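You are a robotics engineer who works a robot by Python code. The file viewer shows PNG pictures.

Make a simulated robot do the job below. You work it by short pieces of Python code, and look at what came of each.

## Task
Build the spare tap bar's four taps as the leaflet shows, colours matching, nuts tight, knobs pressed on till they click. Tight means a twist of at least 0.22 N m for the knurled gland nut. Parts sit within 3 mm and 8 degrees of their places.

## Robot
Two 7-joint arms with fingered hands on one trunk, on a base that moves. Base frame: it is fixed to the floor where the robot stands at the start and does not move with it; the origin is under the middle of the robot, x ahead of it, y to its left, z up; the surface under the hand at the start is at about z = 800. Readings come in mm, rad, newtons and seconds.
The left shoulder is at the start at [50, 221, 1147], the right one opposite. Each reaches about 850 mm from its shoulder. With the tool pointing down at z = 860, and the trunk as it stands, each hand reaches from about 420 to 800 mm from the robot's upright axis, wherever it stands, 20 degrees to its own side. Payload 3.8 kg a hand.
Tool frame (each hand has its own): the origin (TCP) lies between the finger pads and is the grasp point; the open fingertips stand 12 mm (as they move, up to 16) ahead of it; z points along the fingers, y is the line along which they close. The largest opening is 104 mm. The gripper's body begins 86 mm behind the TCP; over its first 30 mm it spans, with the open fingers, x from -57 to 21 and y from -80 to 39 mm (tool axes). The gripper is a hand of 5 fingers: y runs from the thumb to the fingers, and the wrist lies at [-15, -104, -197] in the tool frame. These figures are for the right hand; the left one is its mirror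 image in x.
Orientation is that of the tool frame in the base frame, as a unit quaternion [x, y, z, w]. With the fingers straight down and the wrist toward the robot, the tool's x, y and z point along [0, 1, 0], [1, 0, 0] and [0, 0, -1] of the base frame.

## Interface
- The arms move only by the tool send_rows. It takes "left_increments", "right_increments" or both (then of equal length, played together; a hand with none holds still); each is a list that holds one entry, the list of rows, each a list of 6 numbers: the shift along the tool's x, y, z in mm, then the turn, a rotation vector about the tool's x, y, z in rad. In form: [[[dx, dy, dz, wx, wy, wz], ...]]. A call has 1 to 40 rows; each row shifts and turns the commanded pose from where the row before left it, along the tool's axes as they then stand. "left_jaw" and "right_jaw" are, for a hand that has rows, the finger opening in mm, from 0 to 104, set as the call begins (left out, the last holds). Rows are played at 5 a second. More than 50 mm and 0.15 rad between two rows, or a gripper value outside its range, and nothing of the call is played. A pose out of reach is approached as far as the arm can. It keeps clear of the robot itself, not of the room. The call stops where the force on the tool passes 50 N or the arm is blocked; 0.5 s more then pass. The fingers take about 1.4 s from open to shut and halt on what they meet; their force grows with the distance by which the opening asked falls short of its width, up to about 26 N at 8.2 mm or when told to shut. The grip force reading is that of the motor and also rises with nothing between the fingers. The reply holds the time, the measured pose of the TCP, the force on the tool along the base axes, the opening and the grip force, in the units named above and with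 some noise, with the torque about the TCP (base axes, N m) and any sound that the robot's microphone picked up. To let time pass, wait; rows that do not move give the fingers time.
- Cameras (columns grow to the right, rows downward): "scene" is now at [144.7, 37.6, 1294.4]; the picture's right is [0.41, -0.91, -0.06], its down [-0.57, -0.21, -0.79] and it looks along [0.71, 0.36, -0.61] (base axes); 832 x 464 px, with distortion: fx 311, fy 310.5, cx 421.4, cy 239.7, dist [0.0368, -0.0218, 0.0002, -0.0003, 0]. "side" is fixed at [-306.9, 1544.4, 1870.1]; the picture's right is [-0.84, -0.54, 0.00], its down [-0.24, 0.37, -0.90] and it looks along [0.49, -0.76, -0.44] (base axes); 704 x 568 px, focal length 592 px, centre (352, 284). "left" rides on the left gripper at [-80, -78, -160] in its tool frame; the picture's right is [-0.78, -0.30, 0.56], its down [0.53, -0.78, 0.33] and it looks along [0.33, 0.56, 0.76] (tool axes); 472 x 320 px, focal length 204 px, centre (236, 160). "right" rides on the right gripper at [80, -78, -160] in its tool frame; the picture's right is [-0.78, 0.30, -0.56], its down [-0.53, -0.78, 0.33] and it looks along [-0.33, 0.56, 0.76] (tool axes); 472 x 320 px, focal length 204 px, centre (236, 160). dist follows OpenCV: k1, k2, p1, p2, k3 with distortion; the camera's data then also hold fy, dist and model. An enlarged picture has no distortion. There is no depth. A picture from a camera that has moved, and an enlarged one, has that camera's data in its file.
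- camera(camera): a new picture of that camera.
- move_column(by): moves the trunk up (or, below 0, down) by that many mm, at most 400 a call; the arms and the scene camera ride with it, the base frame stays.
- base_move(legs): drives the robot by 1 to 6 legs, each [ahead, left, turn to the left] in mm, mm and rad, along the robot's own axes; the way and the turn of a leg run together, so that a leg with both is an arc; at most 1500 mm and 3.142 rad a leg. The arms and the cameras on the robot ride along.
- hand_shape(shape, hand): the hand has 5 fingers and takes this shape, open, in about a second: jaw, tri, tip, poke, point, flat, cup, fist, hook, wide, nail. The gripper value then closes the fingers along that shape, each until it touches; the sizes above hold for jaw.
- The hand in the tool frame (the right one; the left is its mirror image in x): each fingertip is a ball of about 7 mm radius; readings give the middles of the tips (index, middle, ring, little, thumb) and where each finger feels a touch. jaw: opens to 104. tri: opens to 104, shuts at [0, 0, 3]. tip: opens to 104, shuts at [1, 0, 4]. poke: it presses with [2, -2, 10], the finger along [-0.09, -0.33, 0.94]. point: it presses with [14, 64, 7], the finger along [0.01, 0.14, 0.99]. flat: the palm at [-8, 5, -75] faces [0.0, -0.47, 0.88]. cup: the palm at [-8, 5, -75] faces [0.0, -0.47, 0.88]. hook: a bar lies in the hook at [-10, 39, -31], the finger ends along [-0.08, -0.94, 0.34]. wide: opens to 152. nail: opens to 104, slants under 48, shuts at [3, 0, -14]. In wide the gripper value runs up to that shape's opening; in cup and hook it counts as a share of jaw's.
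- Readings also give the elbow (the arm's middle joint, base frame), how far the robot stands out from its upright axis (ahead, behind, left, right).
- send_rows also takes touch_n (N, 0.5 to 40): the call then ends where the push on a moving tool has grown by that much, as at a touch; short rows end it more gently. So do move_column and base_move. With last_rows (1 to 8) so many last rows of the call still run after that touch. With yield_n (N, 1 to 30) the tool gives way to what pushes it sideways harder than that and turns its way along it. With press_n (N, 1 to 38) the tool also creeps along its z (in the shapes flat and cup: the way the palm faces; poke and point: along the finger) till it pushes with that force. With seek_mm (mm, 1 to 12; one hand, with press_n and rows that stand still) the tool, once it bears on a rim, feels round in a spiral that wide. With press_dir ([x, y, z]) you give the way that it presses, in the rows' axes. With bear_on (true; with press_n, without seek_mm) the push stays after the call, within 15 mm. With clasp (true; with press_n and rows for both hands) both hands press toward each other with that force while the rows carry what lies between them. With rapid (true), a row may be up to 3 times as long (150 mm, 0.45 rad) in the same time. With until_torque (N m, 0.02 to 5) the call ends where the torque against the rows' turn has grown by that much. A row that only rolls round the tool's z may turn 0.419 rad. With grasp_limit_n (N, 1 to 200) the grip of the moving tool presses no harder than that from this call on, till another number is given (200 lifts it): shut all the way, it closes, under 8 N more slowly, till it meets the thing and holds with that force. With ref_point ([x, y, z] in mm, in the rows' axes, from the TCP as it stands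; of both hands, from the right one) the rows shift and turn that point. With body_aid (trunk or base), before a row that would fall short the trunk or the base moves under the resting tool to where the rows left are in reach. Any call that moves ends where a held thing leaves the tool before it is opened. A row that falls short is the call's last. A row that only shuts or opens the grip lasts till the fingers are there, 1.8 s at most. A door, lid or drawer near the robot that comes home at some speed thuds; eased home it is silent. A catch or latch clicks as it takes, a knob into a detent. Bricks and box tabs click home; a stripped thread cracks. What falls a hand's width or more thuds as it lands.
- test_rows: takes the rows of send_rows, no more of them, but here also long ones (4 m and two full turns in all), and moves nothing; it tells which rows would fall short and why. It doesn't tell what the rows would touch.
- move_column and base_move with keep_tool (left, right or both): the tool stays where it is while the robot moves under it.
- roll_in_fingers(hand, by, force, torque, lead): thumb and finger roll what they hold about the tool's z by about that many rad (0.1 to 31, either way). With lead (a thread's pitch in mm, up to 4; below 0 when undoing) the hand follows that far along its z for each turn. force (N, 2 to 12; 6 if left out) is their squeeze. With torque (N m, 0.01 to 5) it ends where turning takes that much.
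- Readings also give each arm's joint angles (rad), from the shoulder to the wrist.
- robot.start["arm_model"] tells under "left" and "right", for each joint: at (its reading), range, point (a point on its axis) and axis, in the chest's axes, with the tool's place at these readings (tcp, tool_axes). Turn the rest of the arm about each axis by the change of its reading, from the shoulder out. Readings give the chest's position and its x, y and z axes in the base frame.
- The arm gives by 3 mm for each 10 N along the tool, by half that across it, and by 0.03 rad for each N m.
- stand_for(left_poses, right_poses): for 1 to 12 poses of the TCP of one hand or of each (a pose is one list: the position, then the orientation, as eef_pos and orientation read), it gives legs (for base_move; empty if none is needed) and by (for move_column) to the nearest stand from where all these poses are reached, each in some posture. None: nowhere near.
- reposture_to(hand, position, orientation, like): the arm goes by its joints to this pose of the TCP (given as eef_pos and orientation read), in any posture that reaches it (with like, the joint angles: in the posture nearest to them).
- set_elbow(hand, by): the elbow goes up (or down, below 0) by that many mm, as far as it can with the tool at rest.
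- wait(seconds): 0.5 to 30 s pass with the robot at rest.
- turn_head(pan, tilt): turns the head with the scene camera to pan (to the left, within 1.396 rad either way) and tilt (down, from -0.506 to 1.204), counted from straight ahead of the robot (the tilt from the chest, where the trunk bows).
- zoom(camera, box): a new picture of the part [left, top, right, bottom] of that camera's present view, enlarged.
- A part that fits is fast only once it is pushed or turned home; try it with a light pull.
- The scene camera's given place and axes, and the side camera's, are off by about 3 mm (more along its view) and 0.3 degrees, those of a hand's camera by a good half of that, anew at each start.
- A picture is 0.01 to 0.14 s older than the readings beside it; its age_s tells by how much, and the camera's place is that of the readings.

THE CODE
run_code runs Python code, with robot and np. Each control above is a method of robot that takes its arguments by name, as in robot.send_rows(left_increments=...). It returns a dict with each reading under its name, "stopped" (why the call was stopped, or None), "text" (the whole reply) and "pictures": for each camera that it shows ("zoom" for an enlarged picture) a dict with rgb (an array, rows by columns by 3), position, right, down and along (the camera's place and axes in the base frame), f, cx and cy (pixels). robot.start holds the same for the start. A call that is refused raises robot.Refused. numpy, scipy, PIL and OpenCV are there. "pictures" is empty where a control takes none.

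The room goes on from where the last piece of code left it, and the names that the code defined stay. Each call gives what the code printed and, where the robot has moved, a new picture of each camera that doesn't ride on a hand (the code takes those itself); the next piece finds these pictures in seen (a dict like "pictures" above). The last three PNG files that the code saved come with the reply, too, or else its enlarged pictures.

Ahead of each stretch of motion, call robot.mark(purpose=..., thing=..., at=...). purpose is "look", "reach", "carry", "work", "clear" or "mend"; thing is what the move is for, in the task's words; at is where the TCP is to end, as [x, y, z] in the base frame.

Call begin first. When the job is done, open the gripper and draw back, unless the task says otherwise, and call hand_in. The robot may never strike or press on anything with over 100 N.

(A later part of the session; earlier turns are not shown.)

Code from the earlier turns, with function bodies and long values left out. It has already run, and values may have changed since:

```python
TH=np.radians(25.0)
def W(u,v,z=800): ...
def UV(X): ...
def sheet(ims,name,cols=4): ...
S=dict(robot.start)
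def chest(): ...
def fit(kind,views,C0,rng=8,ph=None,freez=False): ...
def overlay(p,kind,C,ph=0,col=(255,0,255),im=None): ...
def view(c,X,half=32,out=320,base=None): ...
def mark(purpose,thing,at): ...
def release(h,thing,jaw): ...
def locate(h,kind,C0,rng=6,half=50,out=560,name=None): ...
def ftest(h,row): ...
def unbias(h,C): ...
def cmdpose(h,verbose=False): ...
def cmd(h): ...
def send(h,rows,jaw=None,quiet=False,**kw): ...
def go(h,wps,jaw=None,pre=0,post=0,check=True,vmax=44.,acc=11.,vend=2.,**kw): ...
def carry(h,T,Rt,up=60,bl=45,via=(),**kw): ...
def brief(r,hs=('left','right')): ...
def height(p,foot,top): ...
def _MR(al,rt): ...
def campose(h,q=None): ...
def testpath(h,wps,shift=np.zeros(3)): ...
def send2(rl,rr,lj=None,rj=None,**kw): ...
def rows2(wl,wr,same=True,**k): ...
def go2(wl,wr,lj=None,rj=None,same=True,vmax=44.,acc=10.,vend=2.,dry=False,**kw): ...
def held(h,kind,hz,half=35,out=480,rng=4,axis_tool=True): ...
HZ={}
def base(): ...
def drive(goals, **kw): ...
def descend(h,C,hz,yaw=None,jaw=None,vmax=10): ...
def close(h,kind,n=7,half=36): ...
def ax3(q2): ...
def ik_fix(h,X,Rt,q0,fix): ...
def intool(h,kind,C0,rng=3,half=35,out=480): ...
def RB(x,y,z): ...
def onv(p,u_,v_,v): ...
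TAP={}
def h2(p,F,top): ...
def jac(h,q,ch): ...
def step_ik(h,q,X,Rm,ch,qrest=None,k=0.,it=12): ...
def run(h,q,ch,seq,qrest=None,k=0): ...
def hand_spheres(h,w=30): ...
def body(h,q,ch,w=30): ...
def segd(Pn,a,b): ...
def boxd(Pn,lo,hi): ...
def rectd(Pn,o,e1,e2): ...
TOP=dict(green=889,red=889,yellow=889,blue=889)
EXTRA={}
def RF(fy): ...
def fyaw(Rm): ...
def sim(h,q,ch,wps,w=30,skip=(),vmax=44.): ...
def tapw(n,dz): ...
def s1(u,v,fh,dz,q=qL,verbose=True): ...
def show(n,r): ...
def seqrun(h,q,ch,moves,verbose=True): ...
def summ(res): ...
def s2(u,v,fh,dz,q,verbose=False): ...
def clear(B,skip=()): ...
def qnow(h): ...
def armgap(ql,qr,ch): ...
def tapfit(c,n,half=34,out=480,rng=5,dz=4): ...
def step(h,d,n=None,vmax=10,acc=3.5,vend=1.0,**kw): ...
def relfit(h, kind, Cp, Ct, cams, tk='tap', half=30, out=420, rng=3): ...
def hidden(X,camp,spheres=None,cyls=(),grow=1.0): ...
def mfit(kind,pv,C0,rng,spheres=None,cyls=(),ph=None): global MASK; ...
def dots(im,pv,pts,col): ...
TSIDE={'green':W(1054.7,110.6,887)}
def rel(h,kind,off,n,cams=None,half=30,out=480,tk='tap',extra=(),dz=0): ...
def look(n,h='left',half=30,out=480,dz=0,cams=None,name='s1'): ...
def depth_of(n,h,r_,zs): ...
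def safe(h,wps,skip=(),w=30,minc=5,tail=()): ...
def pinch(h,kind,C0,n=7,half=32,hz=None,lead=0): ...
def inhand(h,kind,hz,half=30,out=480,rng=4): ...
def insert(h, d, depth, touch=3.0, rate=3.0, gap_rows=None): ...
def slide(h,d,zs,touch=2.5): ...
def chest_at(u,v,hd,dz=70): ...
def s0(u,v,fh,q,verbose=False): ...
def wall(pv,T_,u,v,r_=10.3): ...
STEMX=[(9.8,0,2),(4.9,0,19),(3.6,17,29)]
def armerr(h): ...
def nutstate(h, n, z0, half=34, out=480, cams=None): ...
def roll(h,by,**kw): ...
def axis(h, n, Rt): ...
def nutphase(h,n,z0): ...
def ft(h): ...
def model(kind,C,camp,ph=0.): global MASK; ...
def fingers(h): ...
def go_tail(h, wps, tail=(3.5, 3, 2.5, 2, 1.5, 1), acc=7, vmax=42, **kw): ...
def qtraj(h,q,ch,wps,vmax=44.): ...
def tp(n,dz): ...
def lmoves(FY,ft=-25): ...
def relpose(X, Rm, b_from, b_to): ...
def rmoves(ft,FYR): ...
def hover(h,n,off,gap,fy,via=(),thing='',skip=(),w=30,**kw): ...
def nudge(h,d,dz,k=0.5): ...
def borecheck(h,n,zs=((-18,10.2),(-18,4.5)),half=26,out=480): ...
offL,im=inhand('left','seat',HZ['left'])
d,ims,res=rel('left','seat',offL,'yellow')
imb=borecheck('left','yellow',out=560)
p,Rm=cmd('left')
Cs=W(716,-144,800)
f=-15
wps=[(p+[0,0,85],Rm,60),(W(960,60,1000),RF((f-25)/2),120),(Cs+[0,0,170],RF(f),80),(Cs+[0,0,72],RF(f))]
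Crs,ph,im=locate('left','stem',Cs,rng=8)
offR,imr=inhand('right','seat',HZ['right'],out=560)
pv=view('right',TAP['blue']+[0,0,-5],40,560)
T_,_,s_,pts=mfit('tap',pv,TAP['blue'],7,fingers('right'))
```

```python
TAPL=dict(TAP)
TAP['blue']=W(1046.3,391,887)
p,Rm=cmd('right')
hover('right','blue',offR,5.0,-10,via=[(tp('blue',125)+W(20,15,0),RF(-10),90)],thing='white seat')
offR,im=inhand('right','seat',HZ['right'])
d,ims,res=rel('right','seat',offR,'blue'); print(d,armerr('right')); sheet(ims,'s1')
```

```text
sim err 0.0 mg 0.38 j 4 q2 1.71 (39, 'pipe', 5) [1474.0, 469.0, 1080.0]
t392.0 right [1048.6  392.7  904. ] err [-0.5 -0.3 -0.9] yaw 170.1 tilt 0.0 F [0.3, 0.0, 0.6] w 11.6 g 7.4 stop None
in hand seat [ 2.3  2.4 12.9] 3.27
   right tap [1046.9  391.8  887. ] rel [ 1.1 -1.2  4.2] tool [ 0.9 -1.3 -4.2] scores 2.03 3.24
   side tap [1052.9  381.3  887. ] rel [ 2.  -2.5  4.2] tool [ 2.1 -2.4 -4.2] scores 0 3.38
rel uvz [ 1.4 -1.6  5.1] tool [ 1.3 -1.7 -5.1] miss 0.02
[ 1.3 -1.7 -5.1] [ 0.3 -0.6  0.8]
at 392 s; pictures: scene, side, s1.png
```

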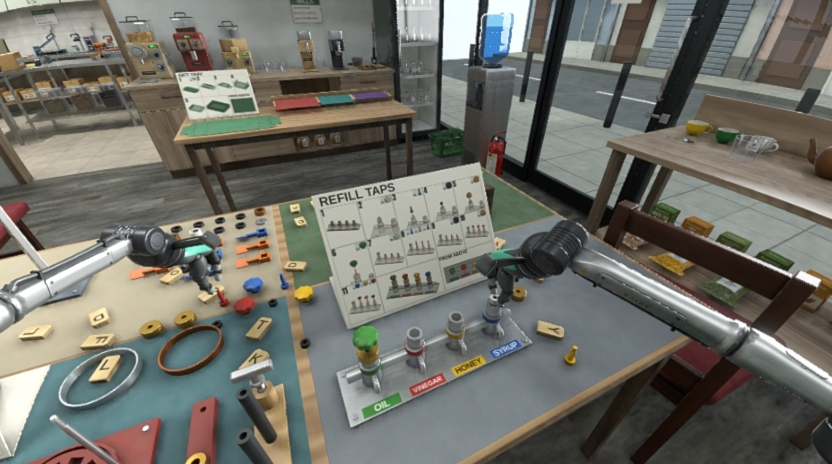

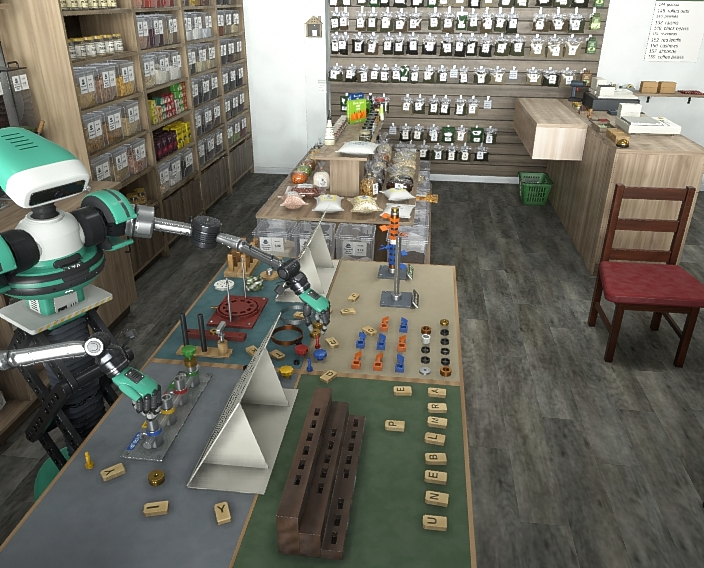

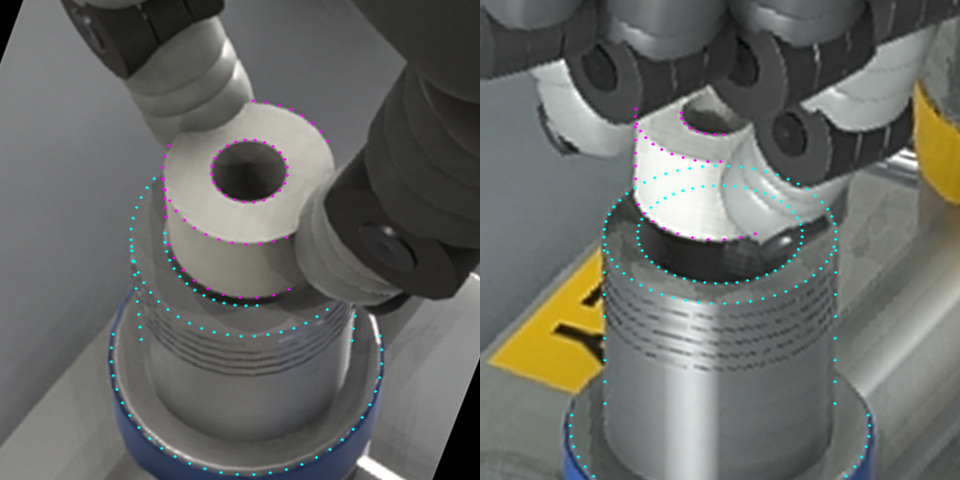

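```python
nudge('right',d,3.6)
d,ims,res=rel('right','seat',offR,'blue'); print(d,armerr('right')); sheet(ims,'s1')
```

```text
nudge [-1.1  1.4]
   right tap [1045.1  392.1  887. ] rel [0.6 0.1 0.6] tool [-0.2 -0.5 -0.6] scores 2.11 3.17
   side tap [1052.9  381.3  887. ] rel [-0.1  1.2  0.6] tool [-1.2  0.3 -0.6] scores 0 3.25
rel uvz [ 0.3  0.4 -0. ] tool [-0.5 -0.3  0. ] miss 0.02
[-0.5 -0.3  0. ] [-0.   0.   0.3]
at 393 s; pictures: scene, side, s1.png
```

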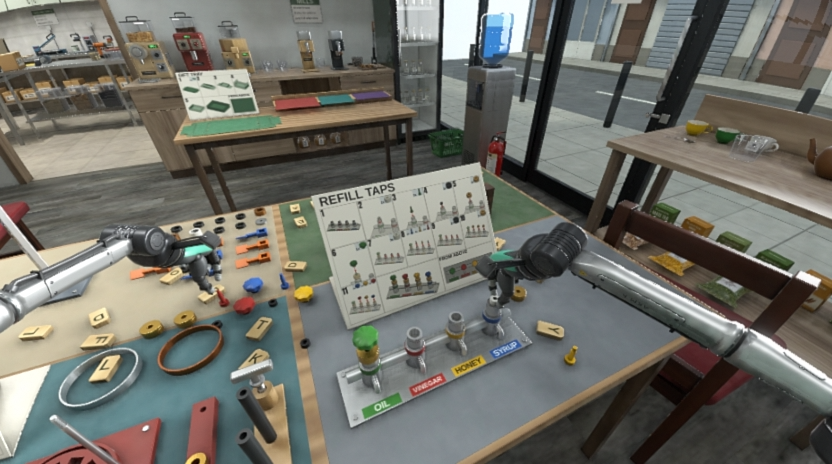

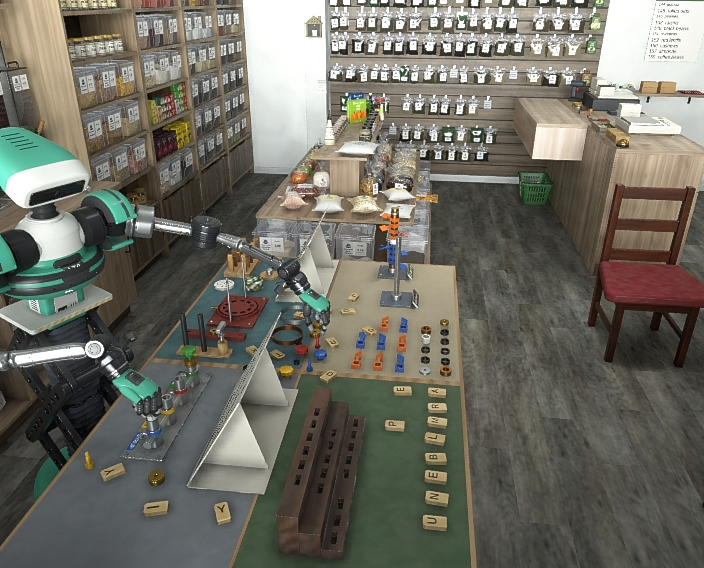

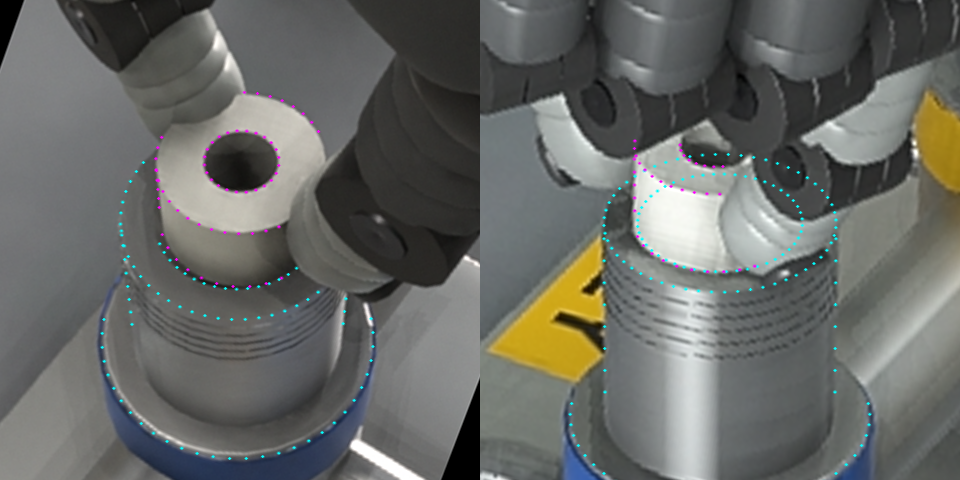

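```python
print(S['right_force'])
r=slide('right',np.array([-0.6,-0.4,0]),[0.0,0.2,0.6,0.8,0.8],touch=2.5)
d,ims,res=rel('right','seat',offR,'blue'); print(d,armerr('right')); sheet(ims,'s1')
```

```text
[-0.3, 0.2, 0.1]
t394.1 [1047.2  394.7  899.3] F [1.2, 0.8, 0.7] went down 2.1 of 2.4 gap was -0.0 |  []
   right tap [1045.4  392.6  887. ] rel [-0.5  0.3 -1.7] tool [-0.2  0.6  1.7] scores 2.14 3.18
   side tap [1052.9  381.3  887. ] rel [-0.7  0.6 -1.7] tool [-0.5  0.8  1.7] scores 0 2.42
rel uvz [-0.6  0.4 -1.8] tool [-0.3  0.7  1.8] miss 0.01
[-0.3  0.7  1.8] [-0.6  0.5  0.2]
at 394 s; pictures: scene, side, s1.png
```

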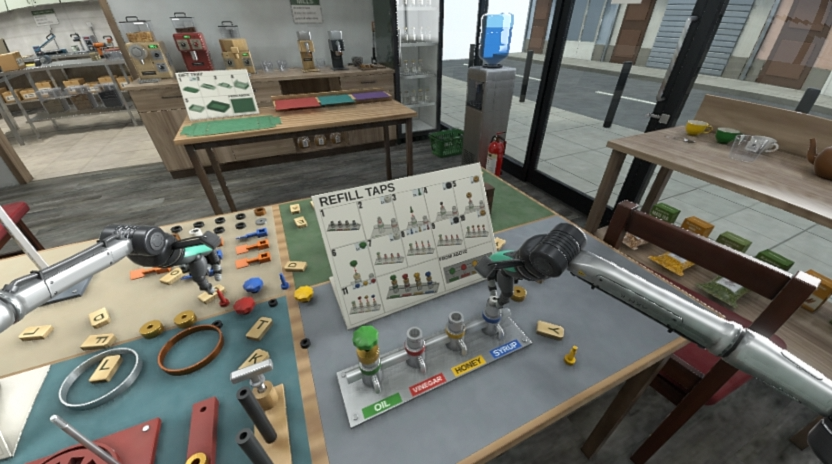

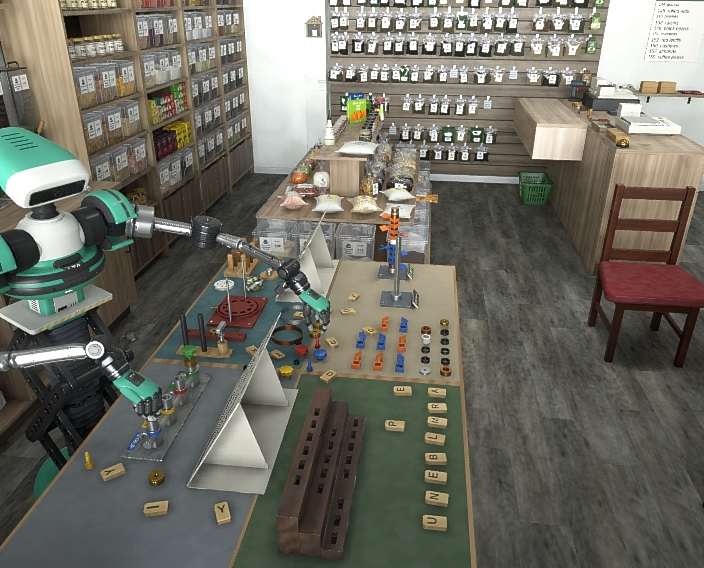

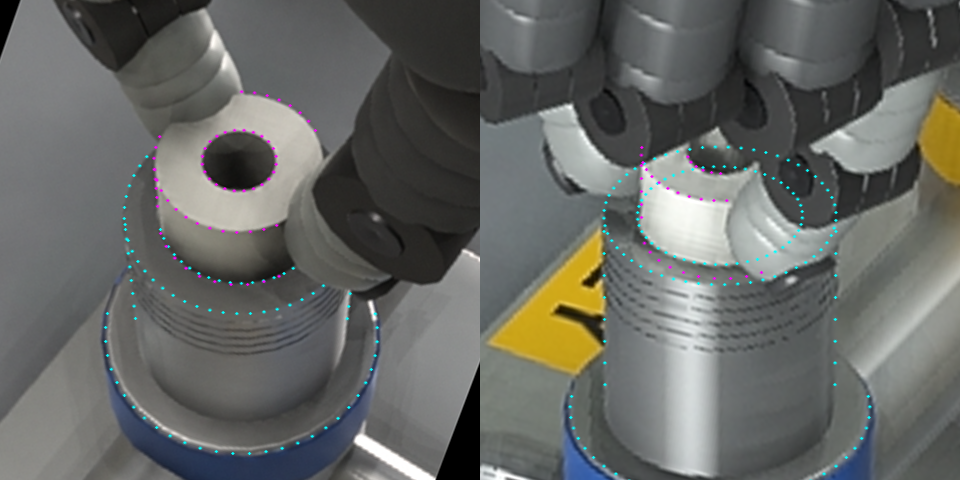

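```python
release('right','white seat',30); print(S['right_grip_width'],[l for l in S['text'].split('\n') if 'heard' in l])
imb=borecheck('right','blue',out=560)
pv=view('scene',W(1186,485,822),45,560); Cy,ph,s_=fit('stem',[pv],W(1186,485,800),9); print(UV(Cy),s_)
pv2=view('scene',W(994,509,810),45,560); Cn,phn,s_=fit('nut',[pv2],W(994,509,800),9); print(UV(Cn),np.degrees(phn-TH)%30,s_)
sheet([imb,overlay(pv,'stem',Cy,ph),overlay(pv2,'nut',Cn,phn)],'s1')
```

```text
27.6 []
blue [1044.8  393.1  887. ] 1.63
[1181.1  488.9  800. ] 2.468926127072772
[994.4 508.7 800. ] 23.001887785264866 2.3666586190173953
at 396 s; pictures: scene, side, s1.png
```

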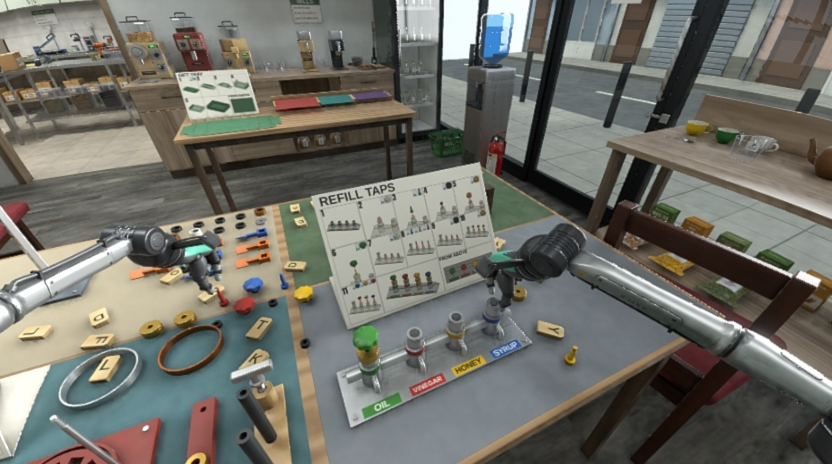

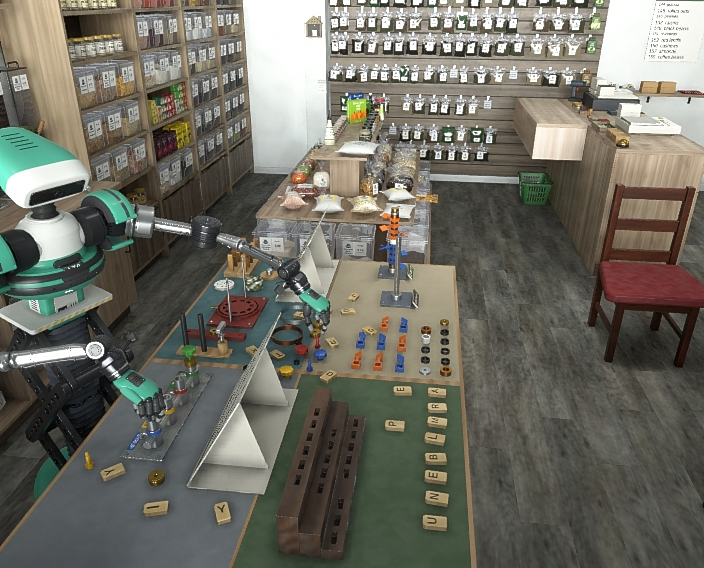

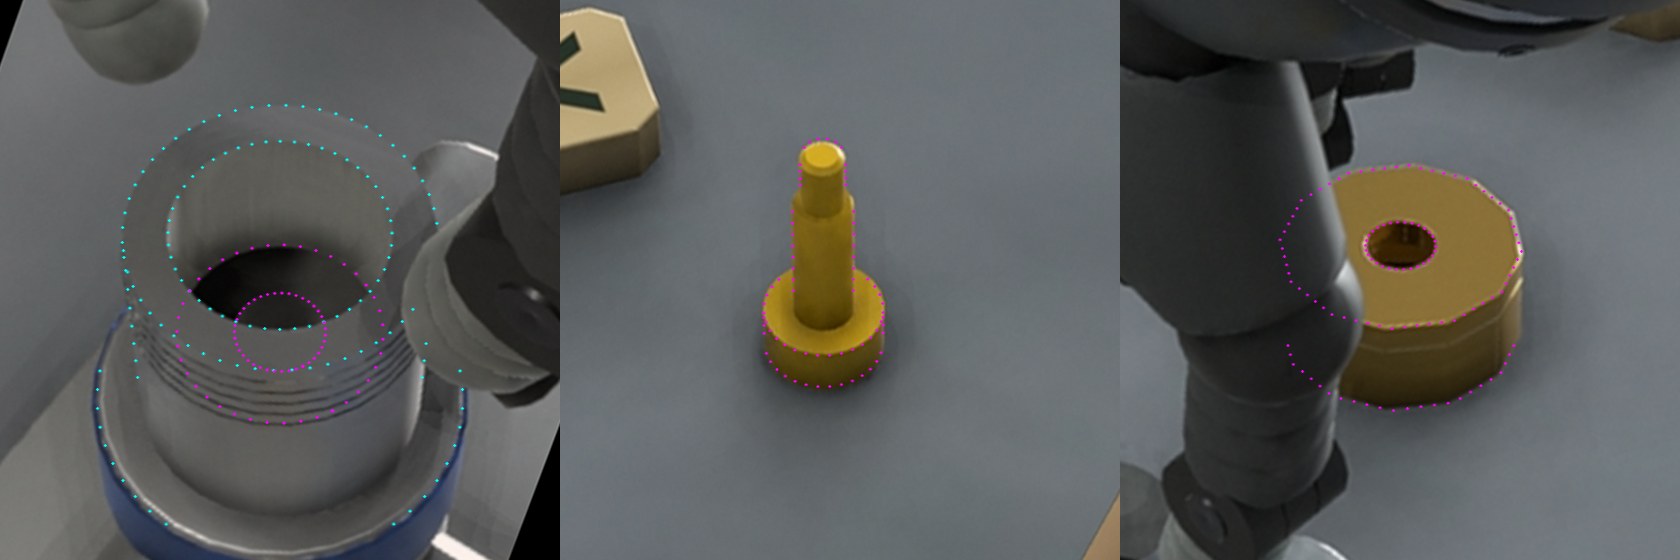

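```python
TAPR={'blue':W(1045.2,392.5,887),'yellow':W(1045.8,302.4,887)}
p,Rm=cmd('right'); Cy=W(1179.5,490,800); EXTRA['ys']=(1179.5,490,847,8)
wps=[(p+[0,0,40],Rm,30),(Cy+[0,0,130],RF(-15),50),(Cy+[0,0,68],RF(-15))]
safe('right',wps,w=30,skip=('blue','ys')); mark('reach','yellow stem',Cy+[0,0,33]); go('right',wps,acc=9)
C,ph,im=locate('right','stem',Cy,rng=6); sheet([im],'s1')
```

```text
sim err 0.0 mg 0.43 j 7 q2 1.25 (48, 'pipe', 5) [1605.0, 506.0, 1134.0]
t398.4 right [1178.1  487.9  868.8] err [-1.4 -2.1  0.8] yaw 165.2 tilt 0.2 F [-0.2, 0.9, -0.4] w 27.4 g 0.1 stop None
seen stem [1177.2  493.7  800. ] phase -24.1 score 2.34 vs guess [-2.3  3.7]
at 398 s; pictures: scene, side, s1.png
```

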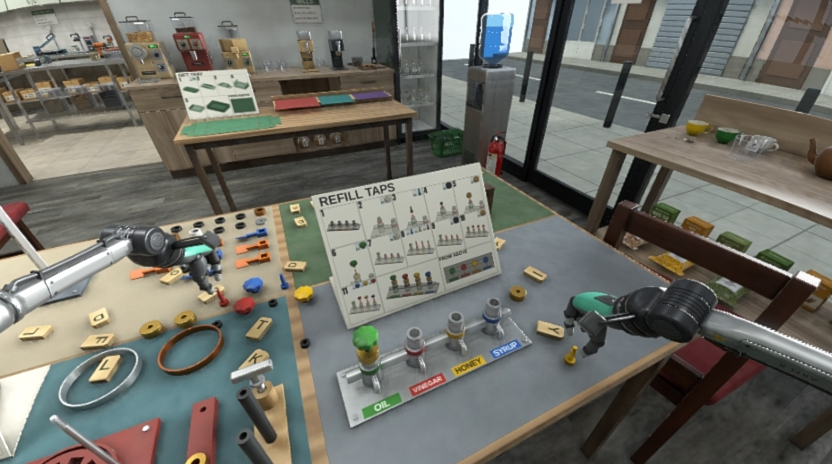

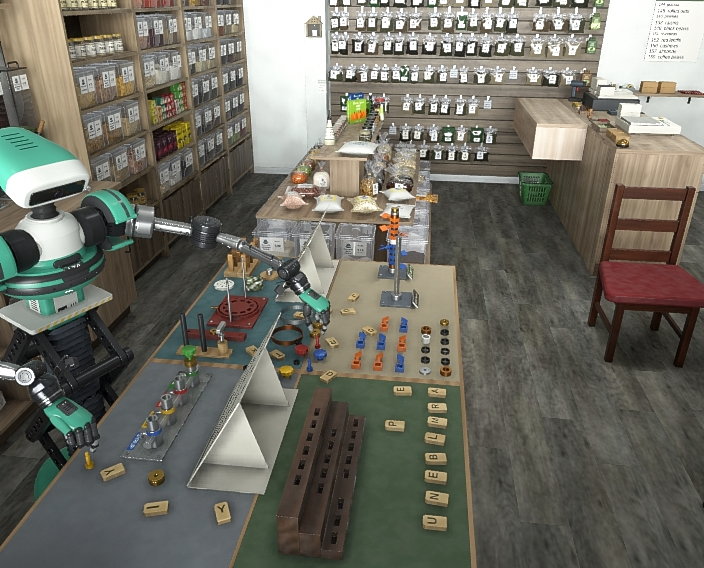

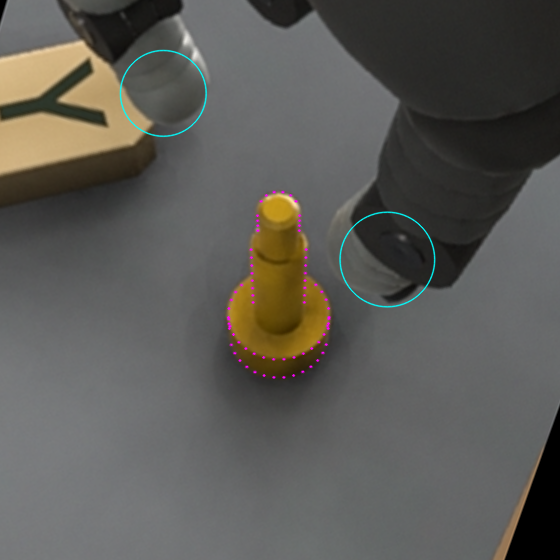

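```python
descend('right',C,33)
offR,im0,im1=pinch('right','stem',C,n=6,hz=33)
sheet([im0,im1,view('side',C+W(4,-9,25),40,480)['rgb']],'s1'); print(HZ)
```

```text
t400.0 right [1180.8  491.5  832.5] err [ 1.1 -0.3 -0.5] yaw 165.2 tilt 0.2 F [0.4, 0.6, -0.5] w 27.4 g 0.1 stop None
before [ 0.   4.3 32.3] score 2.12 corr [1.  2.1] -0.6
t402.3 right [1176.8  491.5  834.3] err [-0.6  0.1  0.7] yaw 165.2 tilt 0.2 F [0.5, -0.5, 0.2] w 3.4 g 6.2 stop None
held stem uvz [1176.6  494.1  799.8] tool [-1.7  1.4 34.1] score 1.8 touch [[0.7, 2.9, 3.8], [0.1, -6.6, 3.4]]
tips [2.5, 8.1, 4.2] [0.3, -11.8, 2.7]
{'left': np.float64(14.113663447054705), 'right': np.float64(34.121706503887026)}
at 402 s; pictures: scene, side, s1.png
```

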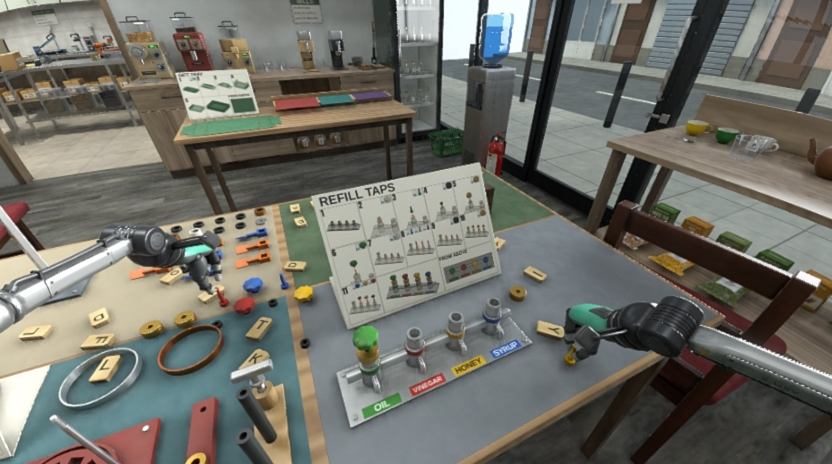

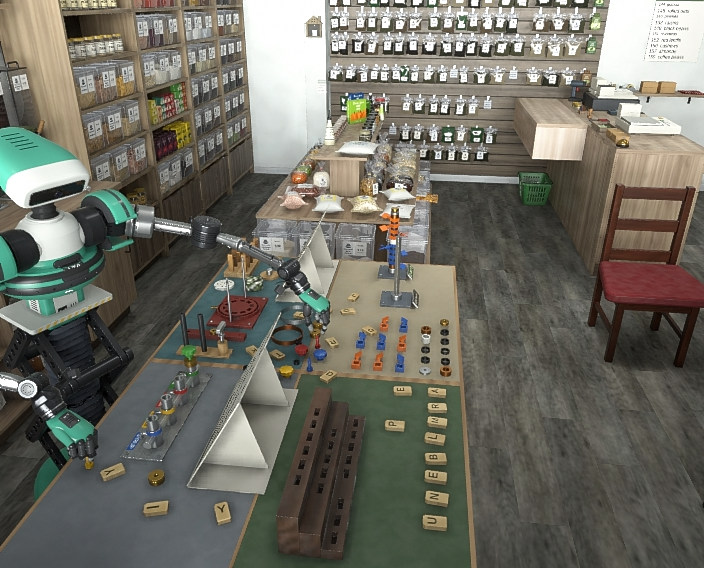

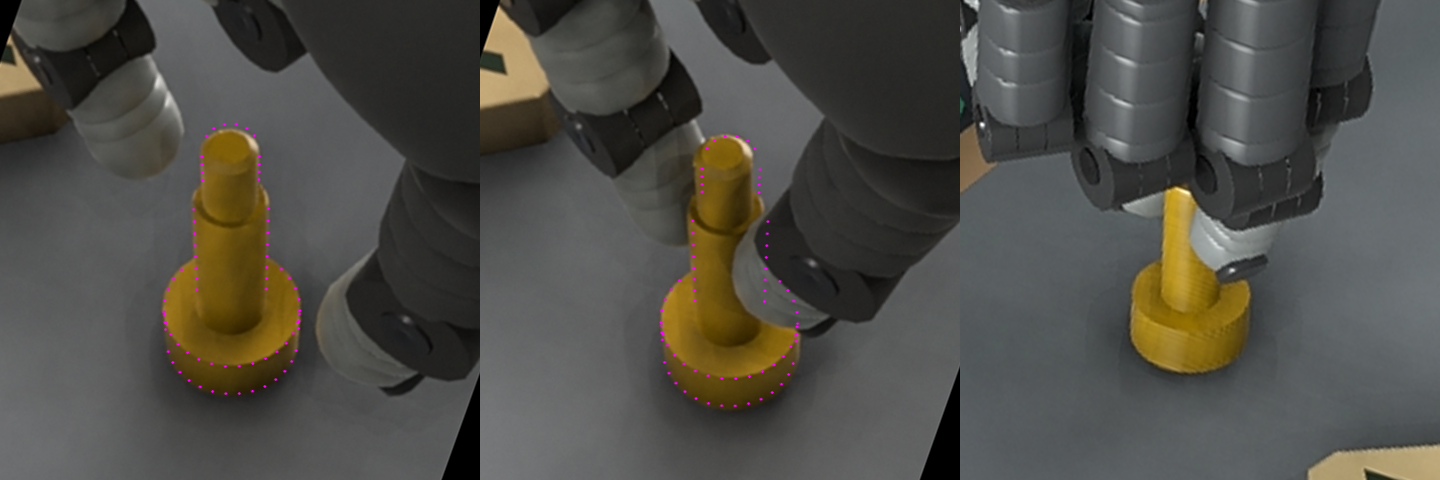

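```python
EXTRA.pop('ys'); TAP['yellow']=TAPR['yellow']; p,Rm=cmd('right')
hover('right','yellow',offR,4.5,-10,via=[(p+[0,0,135],Rm,70)],thing='yellow stem')
offR,im=inhand('right','disc',HZ['right'])
d,ims,res=rel('right','disc',offR,'yellow',half=36,dz=8); print(d,armerr('right')); sheet(ims,'s1')
```

```text
sim err 0.0 mg 0.37 j 5 q2 1.27 (58, 'pipe', 5) [1440.0, 451.0, 1081.0]
t406.8 right [1047.2  298.7  923.3] err [ 0.3 -1.8 -2.3] yaw 170.0 tilt 0.1 F [0.7, 0.3, 0.5] w 3.1 g 6.0 stop None
in hand disc [-0.5  1.2 34.1] 2.05
   right tap [1045.9  303.5  887. ] rel [ 0.7 -2.8  3.3] tool [ 2.6 -1.2 -3.3] scores 2.0 2.12
   side tap [1053.5  291.   887. ] rel [ 1.3 -3.4  3.3] tool [ 3.1 -1.8 -3.3] scores 0 2.47
rel uvz [ 0.9 -3.   3.7] tool [ 2.8 -1.4 -3.7] miss 0.12
[ 2.8 -1.4 -3.7] [ 1.  -0.7  1.7]
at 407 s; pictures: scene, side, s1.png
```

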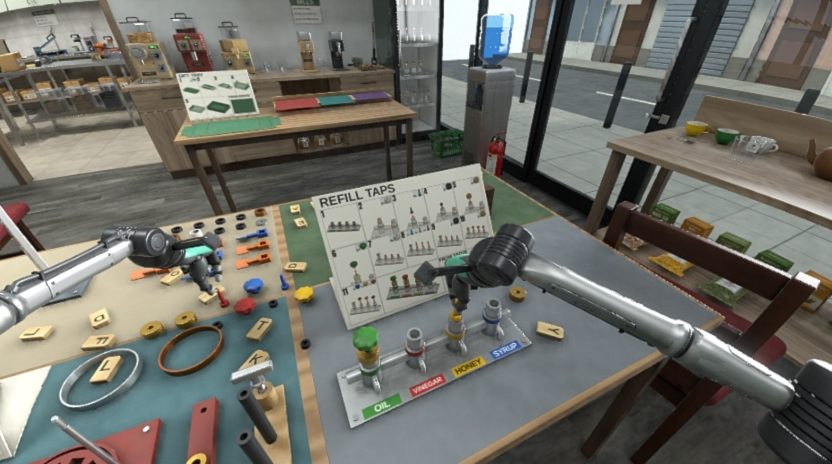

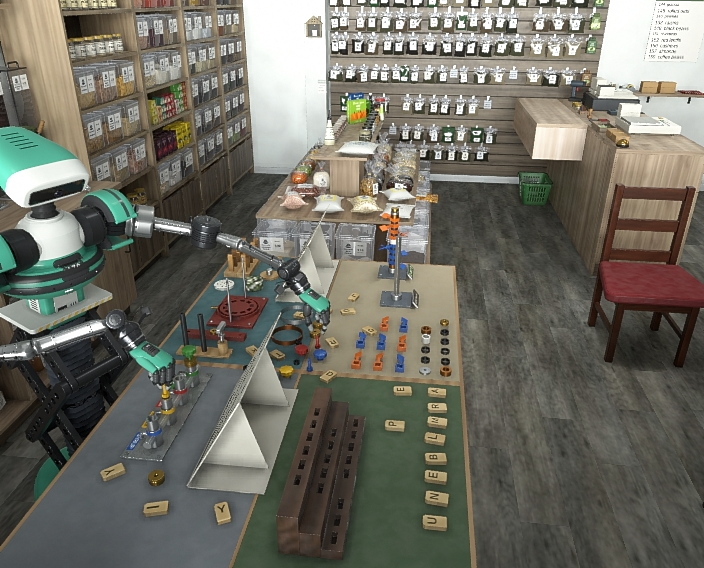

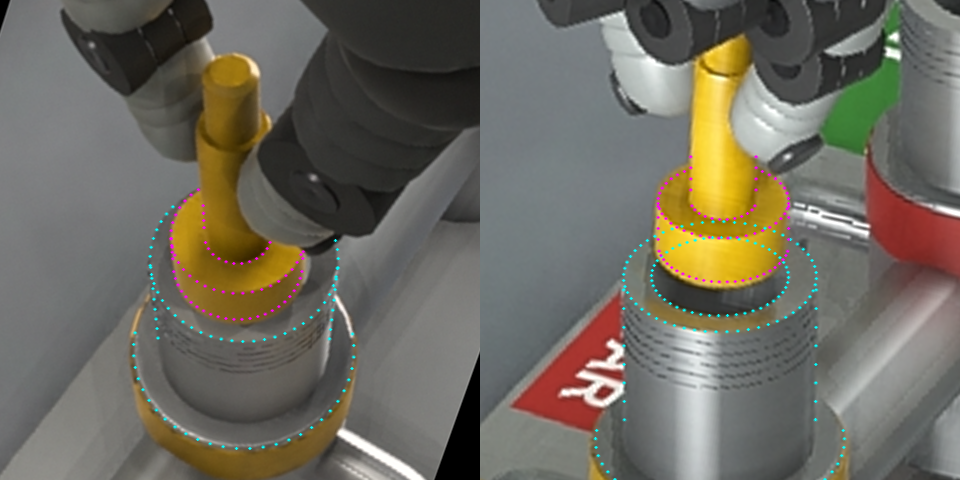

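```python
nudge('right',d,1.2)
d,ims,res=rel('right','disc',offR,'yellow',half=30,dz=4); print(d,armerr('right')); sheet(ims,'s1')
```

```text
nudge [-2.2  1.1]
   right tap [1048.1  303.7  887. ] rel [ 0.6 -0.   1.1] tool [-0.1 -0.6 -1.1] scores 1.94 1.99
   side tap [1053.5  291.   887. ] rel [ 2.4 -3.2  1.1] tool [ 2.7 -3.  -1.1] scores 0 2.36
rel uvz [ 1.2 -0.9  2.9] tool [ 0.7 -1.3 -2.9] miss 0.0
[ 0.7 -1.3 -2.9] [ 0.6 -1.9  2.4]
at 408 s; pictures: scene, side, s1.png
```

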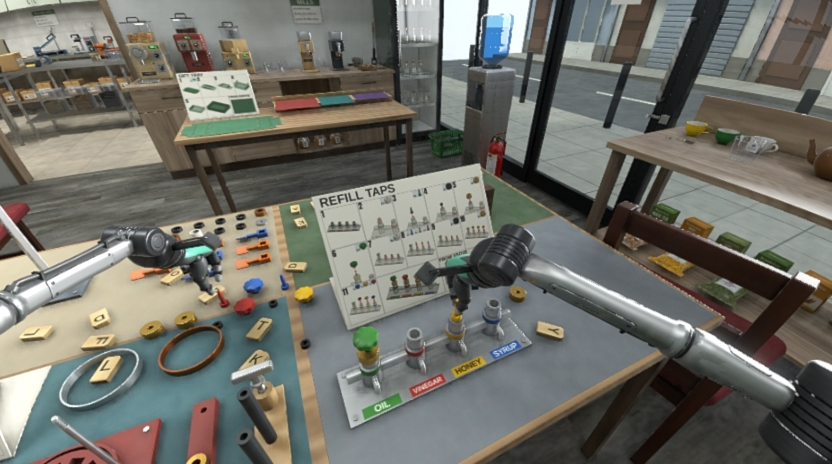

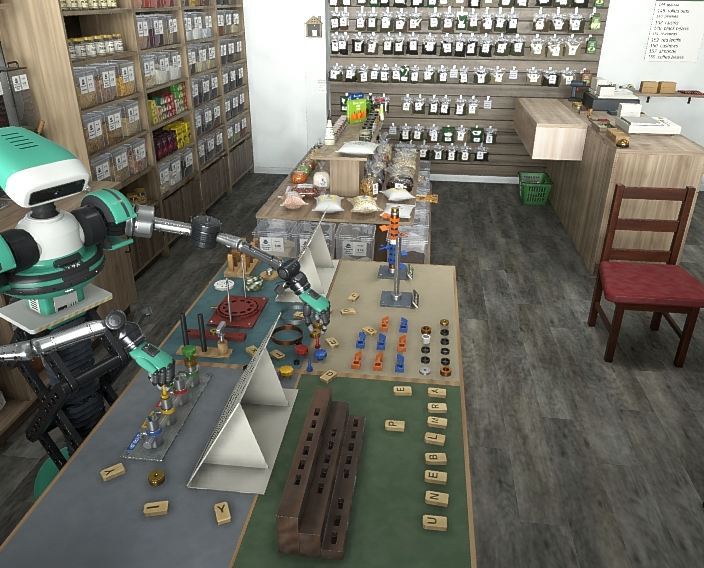

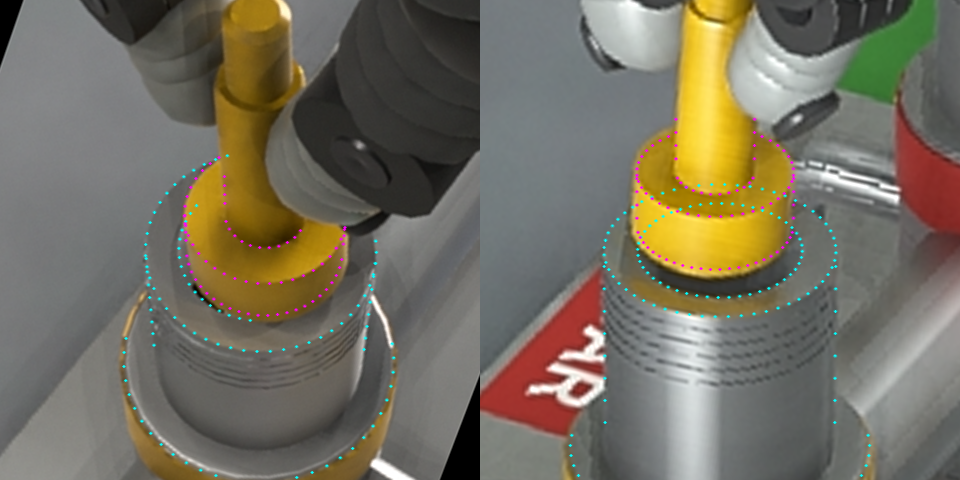

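```python
r=slide('right',np.array([0.35,-0.8,-2.4]),[0.3,0.5,0.8,1,1.2,1.5,2,2.5,3,3,2.5,2,1.2],touch=2.5)
d,ims,res=rel('right','disc',offR,'yellow',half=30,dz=14,cams=['right']); print(d,armerr('right')); look('yellow','right',half=34,dz=10)
```

```text
t410.4 [1043.9  301.8  905.1] F [1.0, 0.0, 1.6] went down 16.8 of 21.5 gap was 2.4 |  []
   right tap [1045.5  303.6  887. ] rel [ -2.7   3.6 -17. ] tool [-3.   3.3 17. ] scores 2.14 1.78
[-3.   3.3 17. ] [ 1.   0.7 -1.6]
at 410 s; pictures: scene, side, s1.png
```

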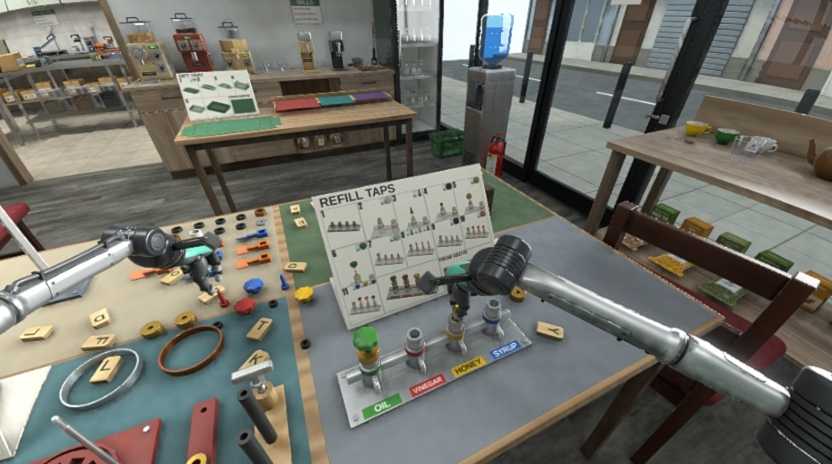

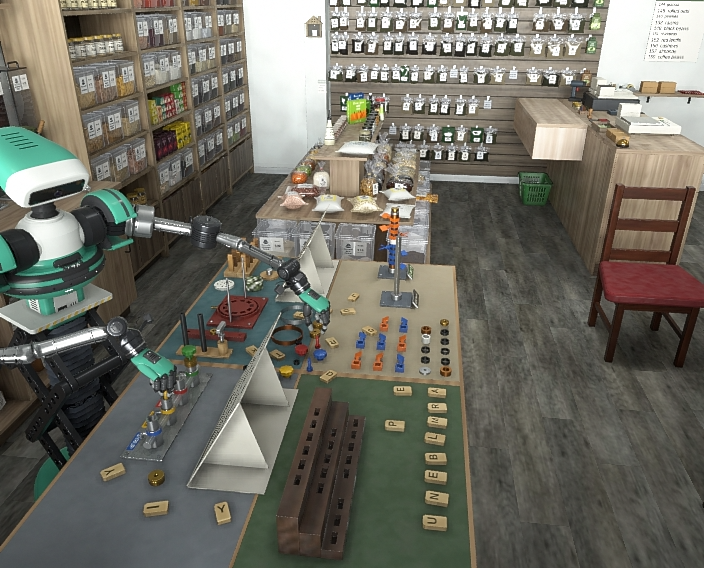

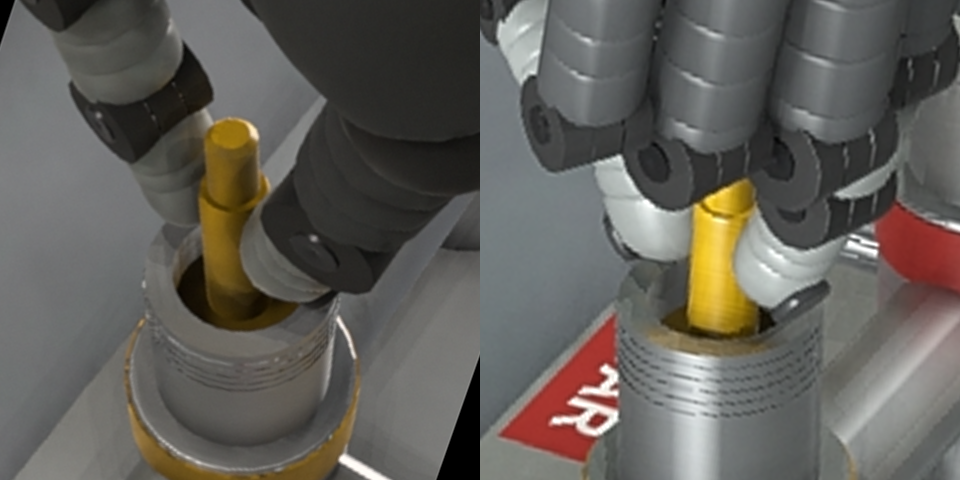

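```python
release('right','yellow stem',30)
def stemcheck(h,n,half=34,out=480):
    ims=[];Cs=[];pvs=[]
    for c in(h,'side'):
        Ct=TAP[n] if c==h else TSIDE[n]; pv=view(c,Ct+[0,0,10],half,out)
        T_=mfit('tap',pv,Ct,3,fingers(h),[(Ct,)+x for x in STEMX[1:]])[0] if c==h else Ct
        im=dots(pv['rgb'].copy(),pv,model('tap',T_,pv['position'])[0],(0,255,255)); t=np.linspace(0,2*np.pi,24)
        for z,r_ in((19,4.9),(29,2.8)): im=dots(im,pv,T_+np.c_[r_*np.cos(t),r_*np.sin(t),0*t+z],(255,0,255))
        ims.append(im)
    return ims
sheet(stemcheck('right','yellow'),'s1')
# where the right hand can wait: over the nut, or further off
Cn=W(993,509.5,800); p,Rm=cmd('right')
qLb,_=sim('left',qnow('left'),chest(),[(Crs+[0,0,170],RF(-20),80),(W(960,60,1000),RF(-25),100),(tp('blue',110),RF(-25),50),(tp('blue',13),RF(-25))],skip=('rs','blue'))
for X,f in[(Cn+[0,0,60],-22),(W(1060,600,960),-22),(W(1100,640,980),-25)]:
    q,r=sim('right',qnow('right'),chest(),[(p+[0,0,55],Rm,30),(np.r_[X[:2],965],RF(f),50),(X,RF(f))],skip=('yellow','nA')); show(str(UV(X)),r); print('gap',armgap(qLb,q,chest()))
```

```text
[993.  509.5 860. ] err 0.0 mg 0.29 j 7 q2 0.67 (51, 'pipe', 5) [1421.0, 443.0, 1090.0]
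gap -34.055505675114475
   [1060.  600.  960.] err 0.0 mg 0.1 j 7 q2 0.85 (51, 'pipe', 5) [1480.0, 491.0, 1129.0]
gap 44.494343197232425
   [1100.  640.  980.] err 0.0 mg 0.08 j 7 q2 0.96 (51, 'pipe', 5) [1511.0, 504.0, 1140.0]
gap 73.85609273372938
at 412 s; pictures: scene, side, s1.png
```

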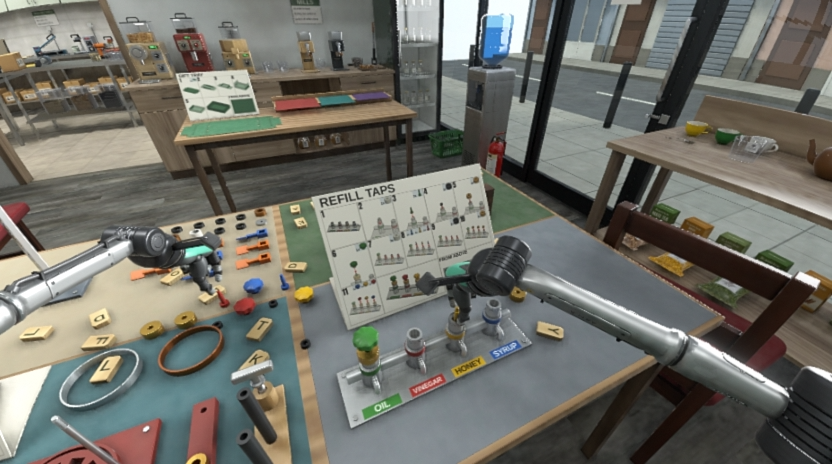

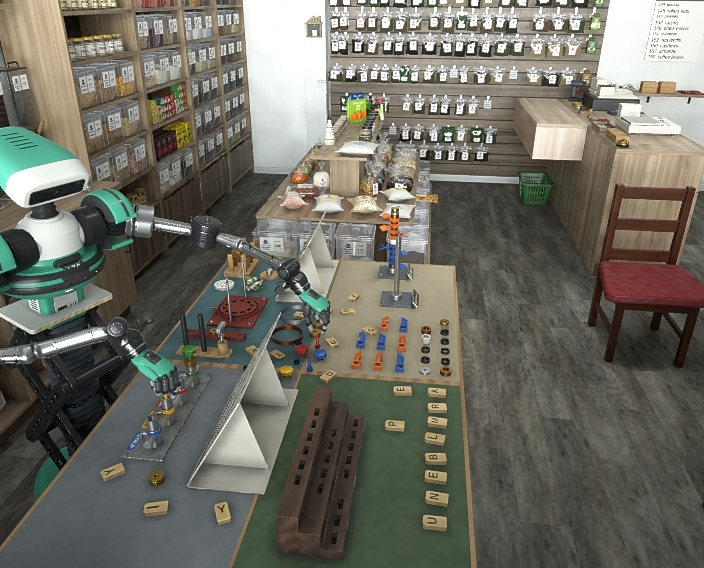

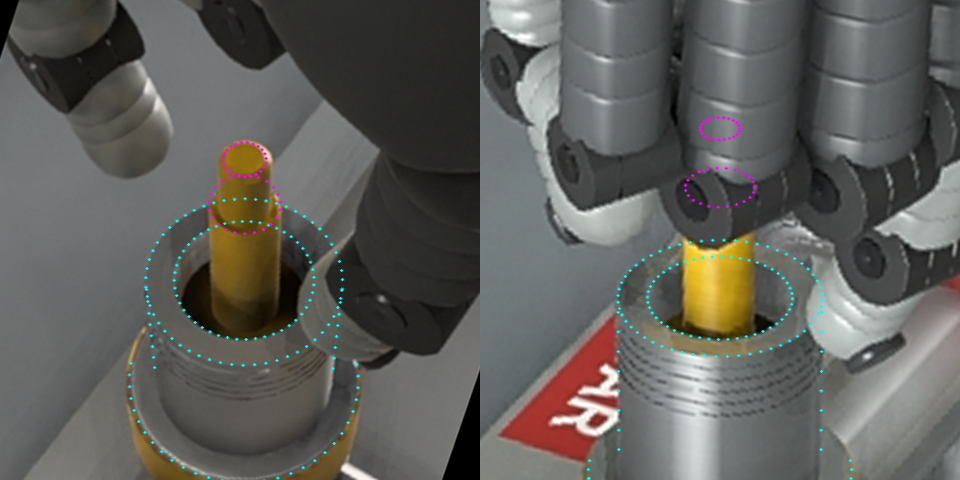

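```python
TOP['yellow']=916
X=W(1110,625,950); wps=[(p+[0,0,60],Rm,35),(X,RF(-35))]
q=safe('right',wps,skip=('yellow',)); g=armgap(qLb,q,chest()); print('gap',g)
assert g>50
mark('clear','yellow stem',X); go('right',wps,acc=9)
TAP.update(TAPL)
mark('reach','red stem',Crs+[0,0,33])
Crs,ph,im=locate('left','stem',Crs,rng=4)
descend('left',Crs,33)
offL,im0,im1=pinch('left','stem',Crs,n=6,hz=33)
sheet([im0,im1,view('side',Crs+W(4,-9,25),40,480)['rgb']],'s1'); print(HZ)
```

```text
sim err 0.0 mg 0.36 j 5 q2 0.99 (53, 'pipe', 5) [1525.0, 503.0, 1130.0]
gap 42.972552503612064
Traceback (most recent call last):
  File "code143", line 4, in <module>
    assert g>50
           ^^^^
AssertionError
at 412 s; pictures: none, as the robot has not moved
```

```python
X=W(1110,660,950); wps=[(p+[0,0,60],Rm,35),(X,RF(-32))]
q=safe('right',wps,skip=('yellow',)); g=armgap(qLb,q,chest()); print('gap',g)
assert g>50
mark('clear','yellow stem',X); go('right',wps,acc=9)
TAP.update(TAPL)
mark('reach','red stem',Crs+[0,0,33])
Crs,ph,im=locate('left','stem',Crs,rng=4)
descend('left',Crs,33)
offL,im0,im1=pinch('left','stem',Crs,n=6,hz=33)
sheet([im0,im1,view('side',Crs+W(4,-9,25),40,480)['rgb']],'s1'); print(HZ)
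```

```text
sim err 0.0 mg 0.19 j 7 q2 0.97 (53, 'pipe', 5) [1515.0, 502.0, 1133.0]
gap 73.60805686836554
t415.5 right [1109.8  660.6  948.9] err [-0.2  0.6 -1.1] yaw 148.2 tilt 0.1 F [0.3, -0.6, -0.2] w 27.1 g 0.1 stop None
seen stem [ 712.3 -146.   800. ] phase -27.0 score 2.2 vs guess [-0.7  0.1]
t417.3 left [ 715.8 -148.1  833.3] err [ 1.5 -1.6  0.3] yaw 165.0 tilt 0.1 F [0.0, -0.1, 0.7] w 25.9 g 0.0 stop None
before [-2.1  2.4 32.8] score 2.12 corr [-2.   0.7] 0.0
t419.6 left [ 714.6 -145.1  833.9] err [ 0.5 -0.8  0.9] yaw 165.0 tilt 0.0 F [-0.5, 0.6, 0.1] w 4.8 g 5.1 stop None
held stem uvz [ 715.9 -145.6  799.8] tool [ 1.3 -0.5 33.7] score 1.66 touch [[-0.2, 3.0, 3.6], [1.2, -6.4, 2.6]]
tips [-1.2, 7.2, 4.3] [1.1, -12.1, 2.6]
{'left': np.float64(33.74668670385836), 'right': np.float64(34.121706503887026)}
at 420 s; pictures: scene, side, s1.png
```

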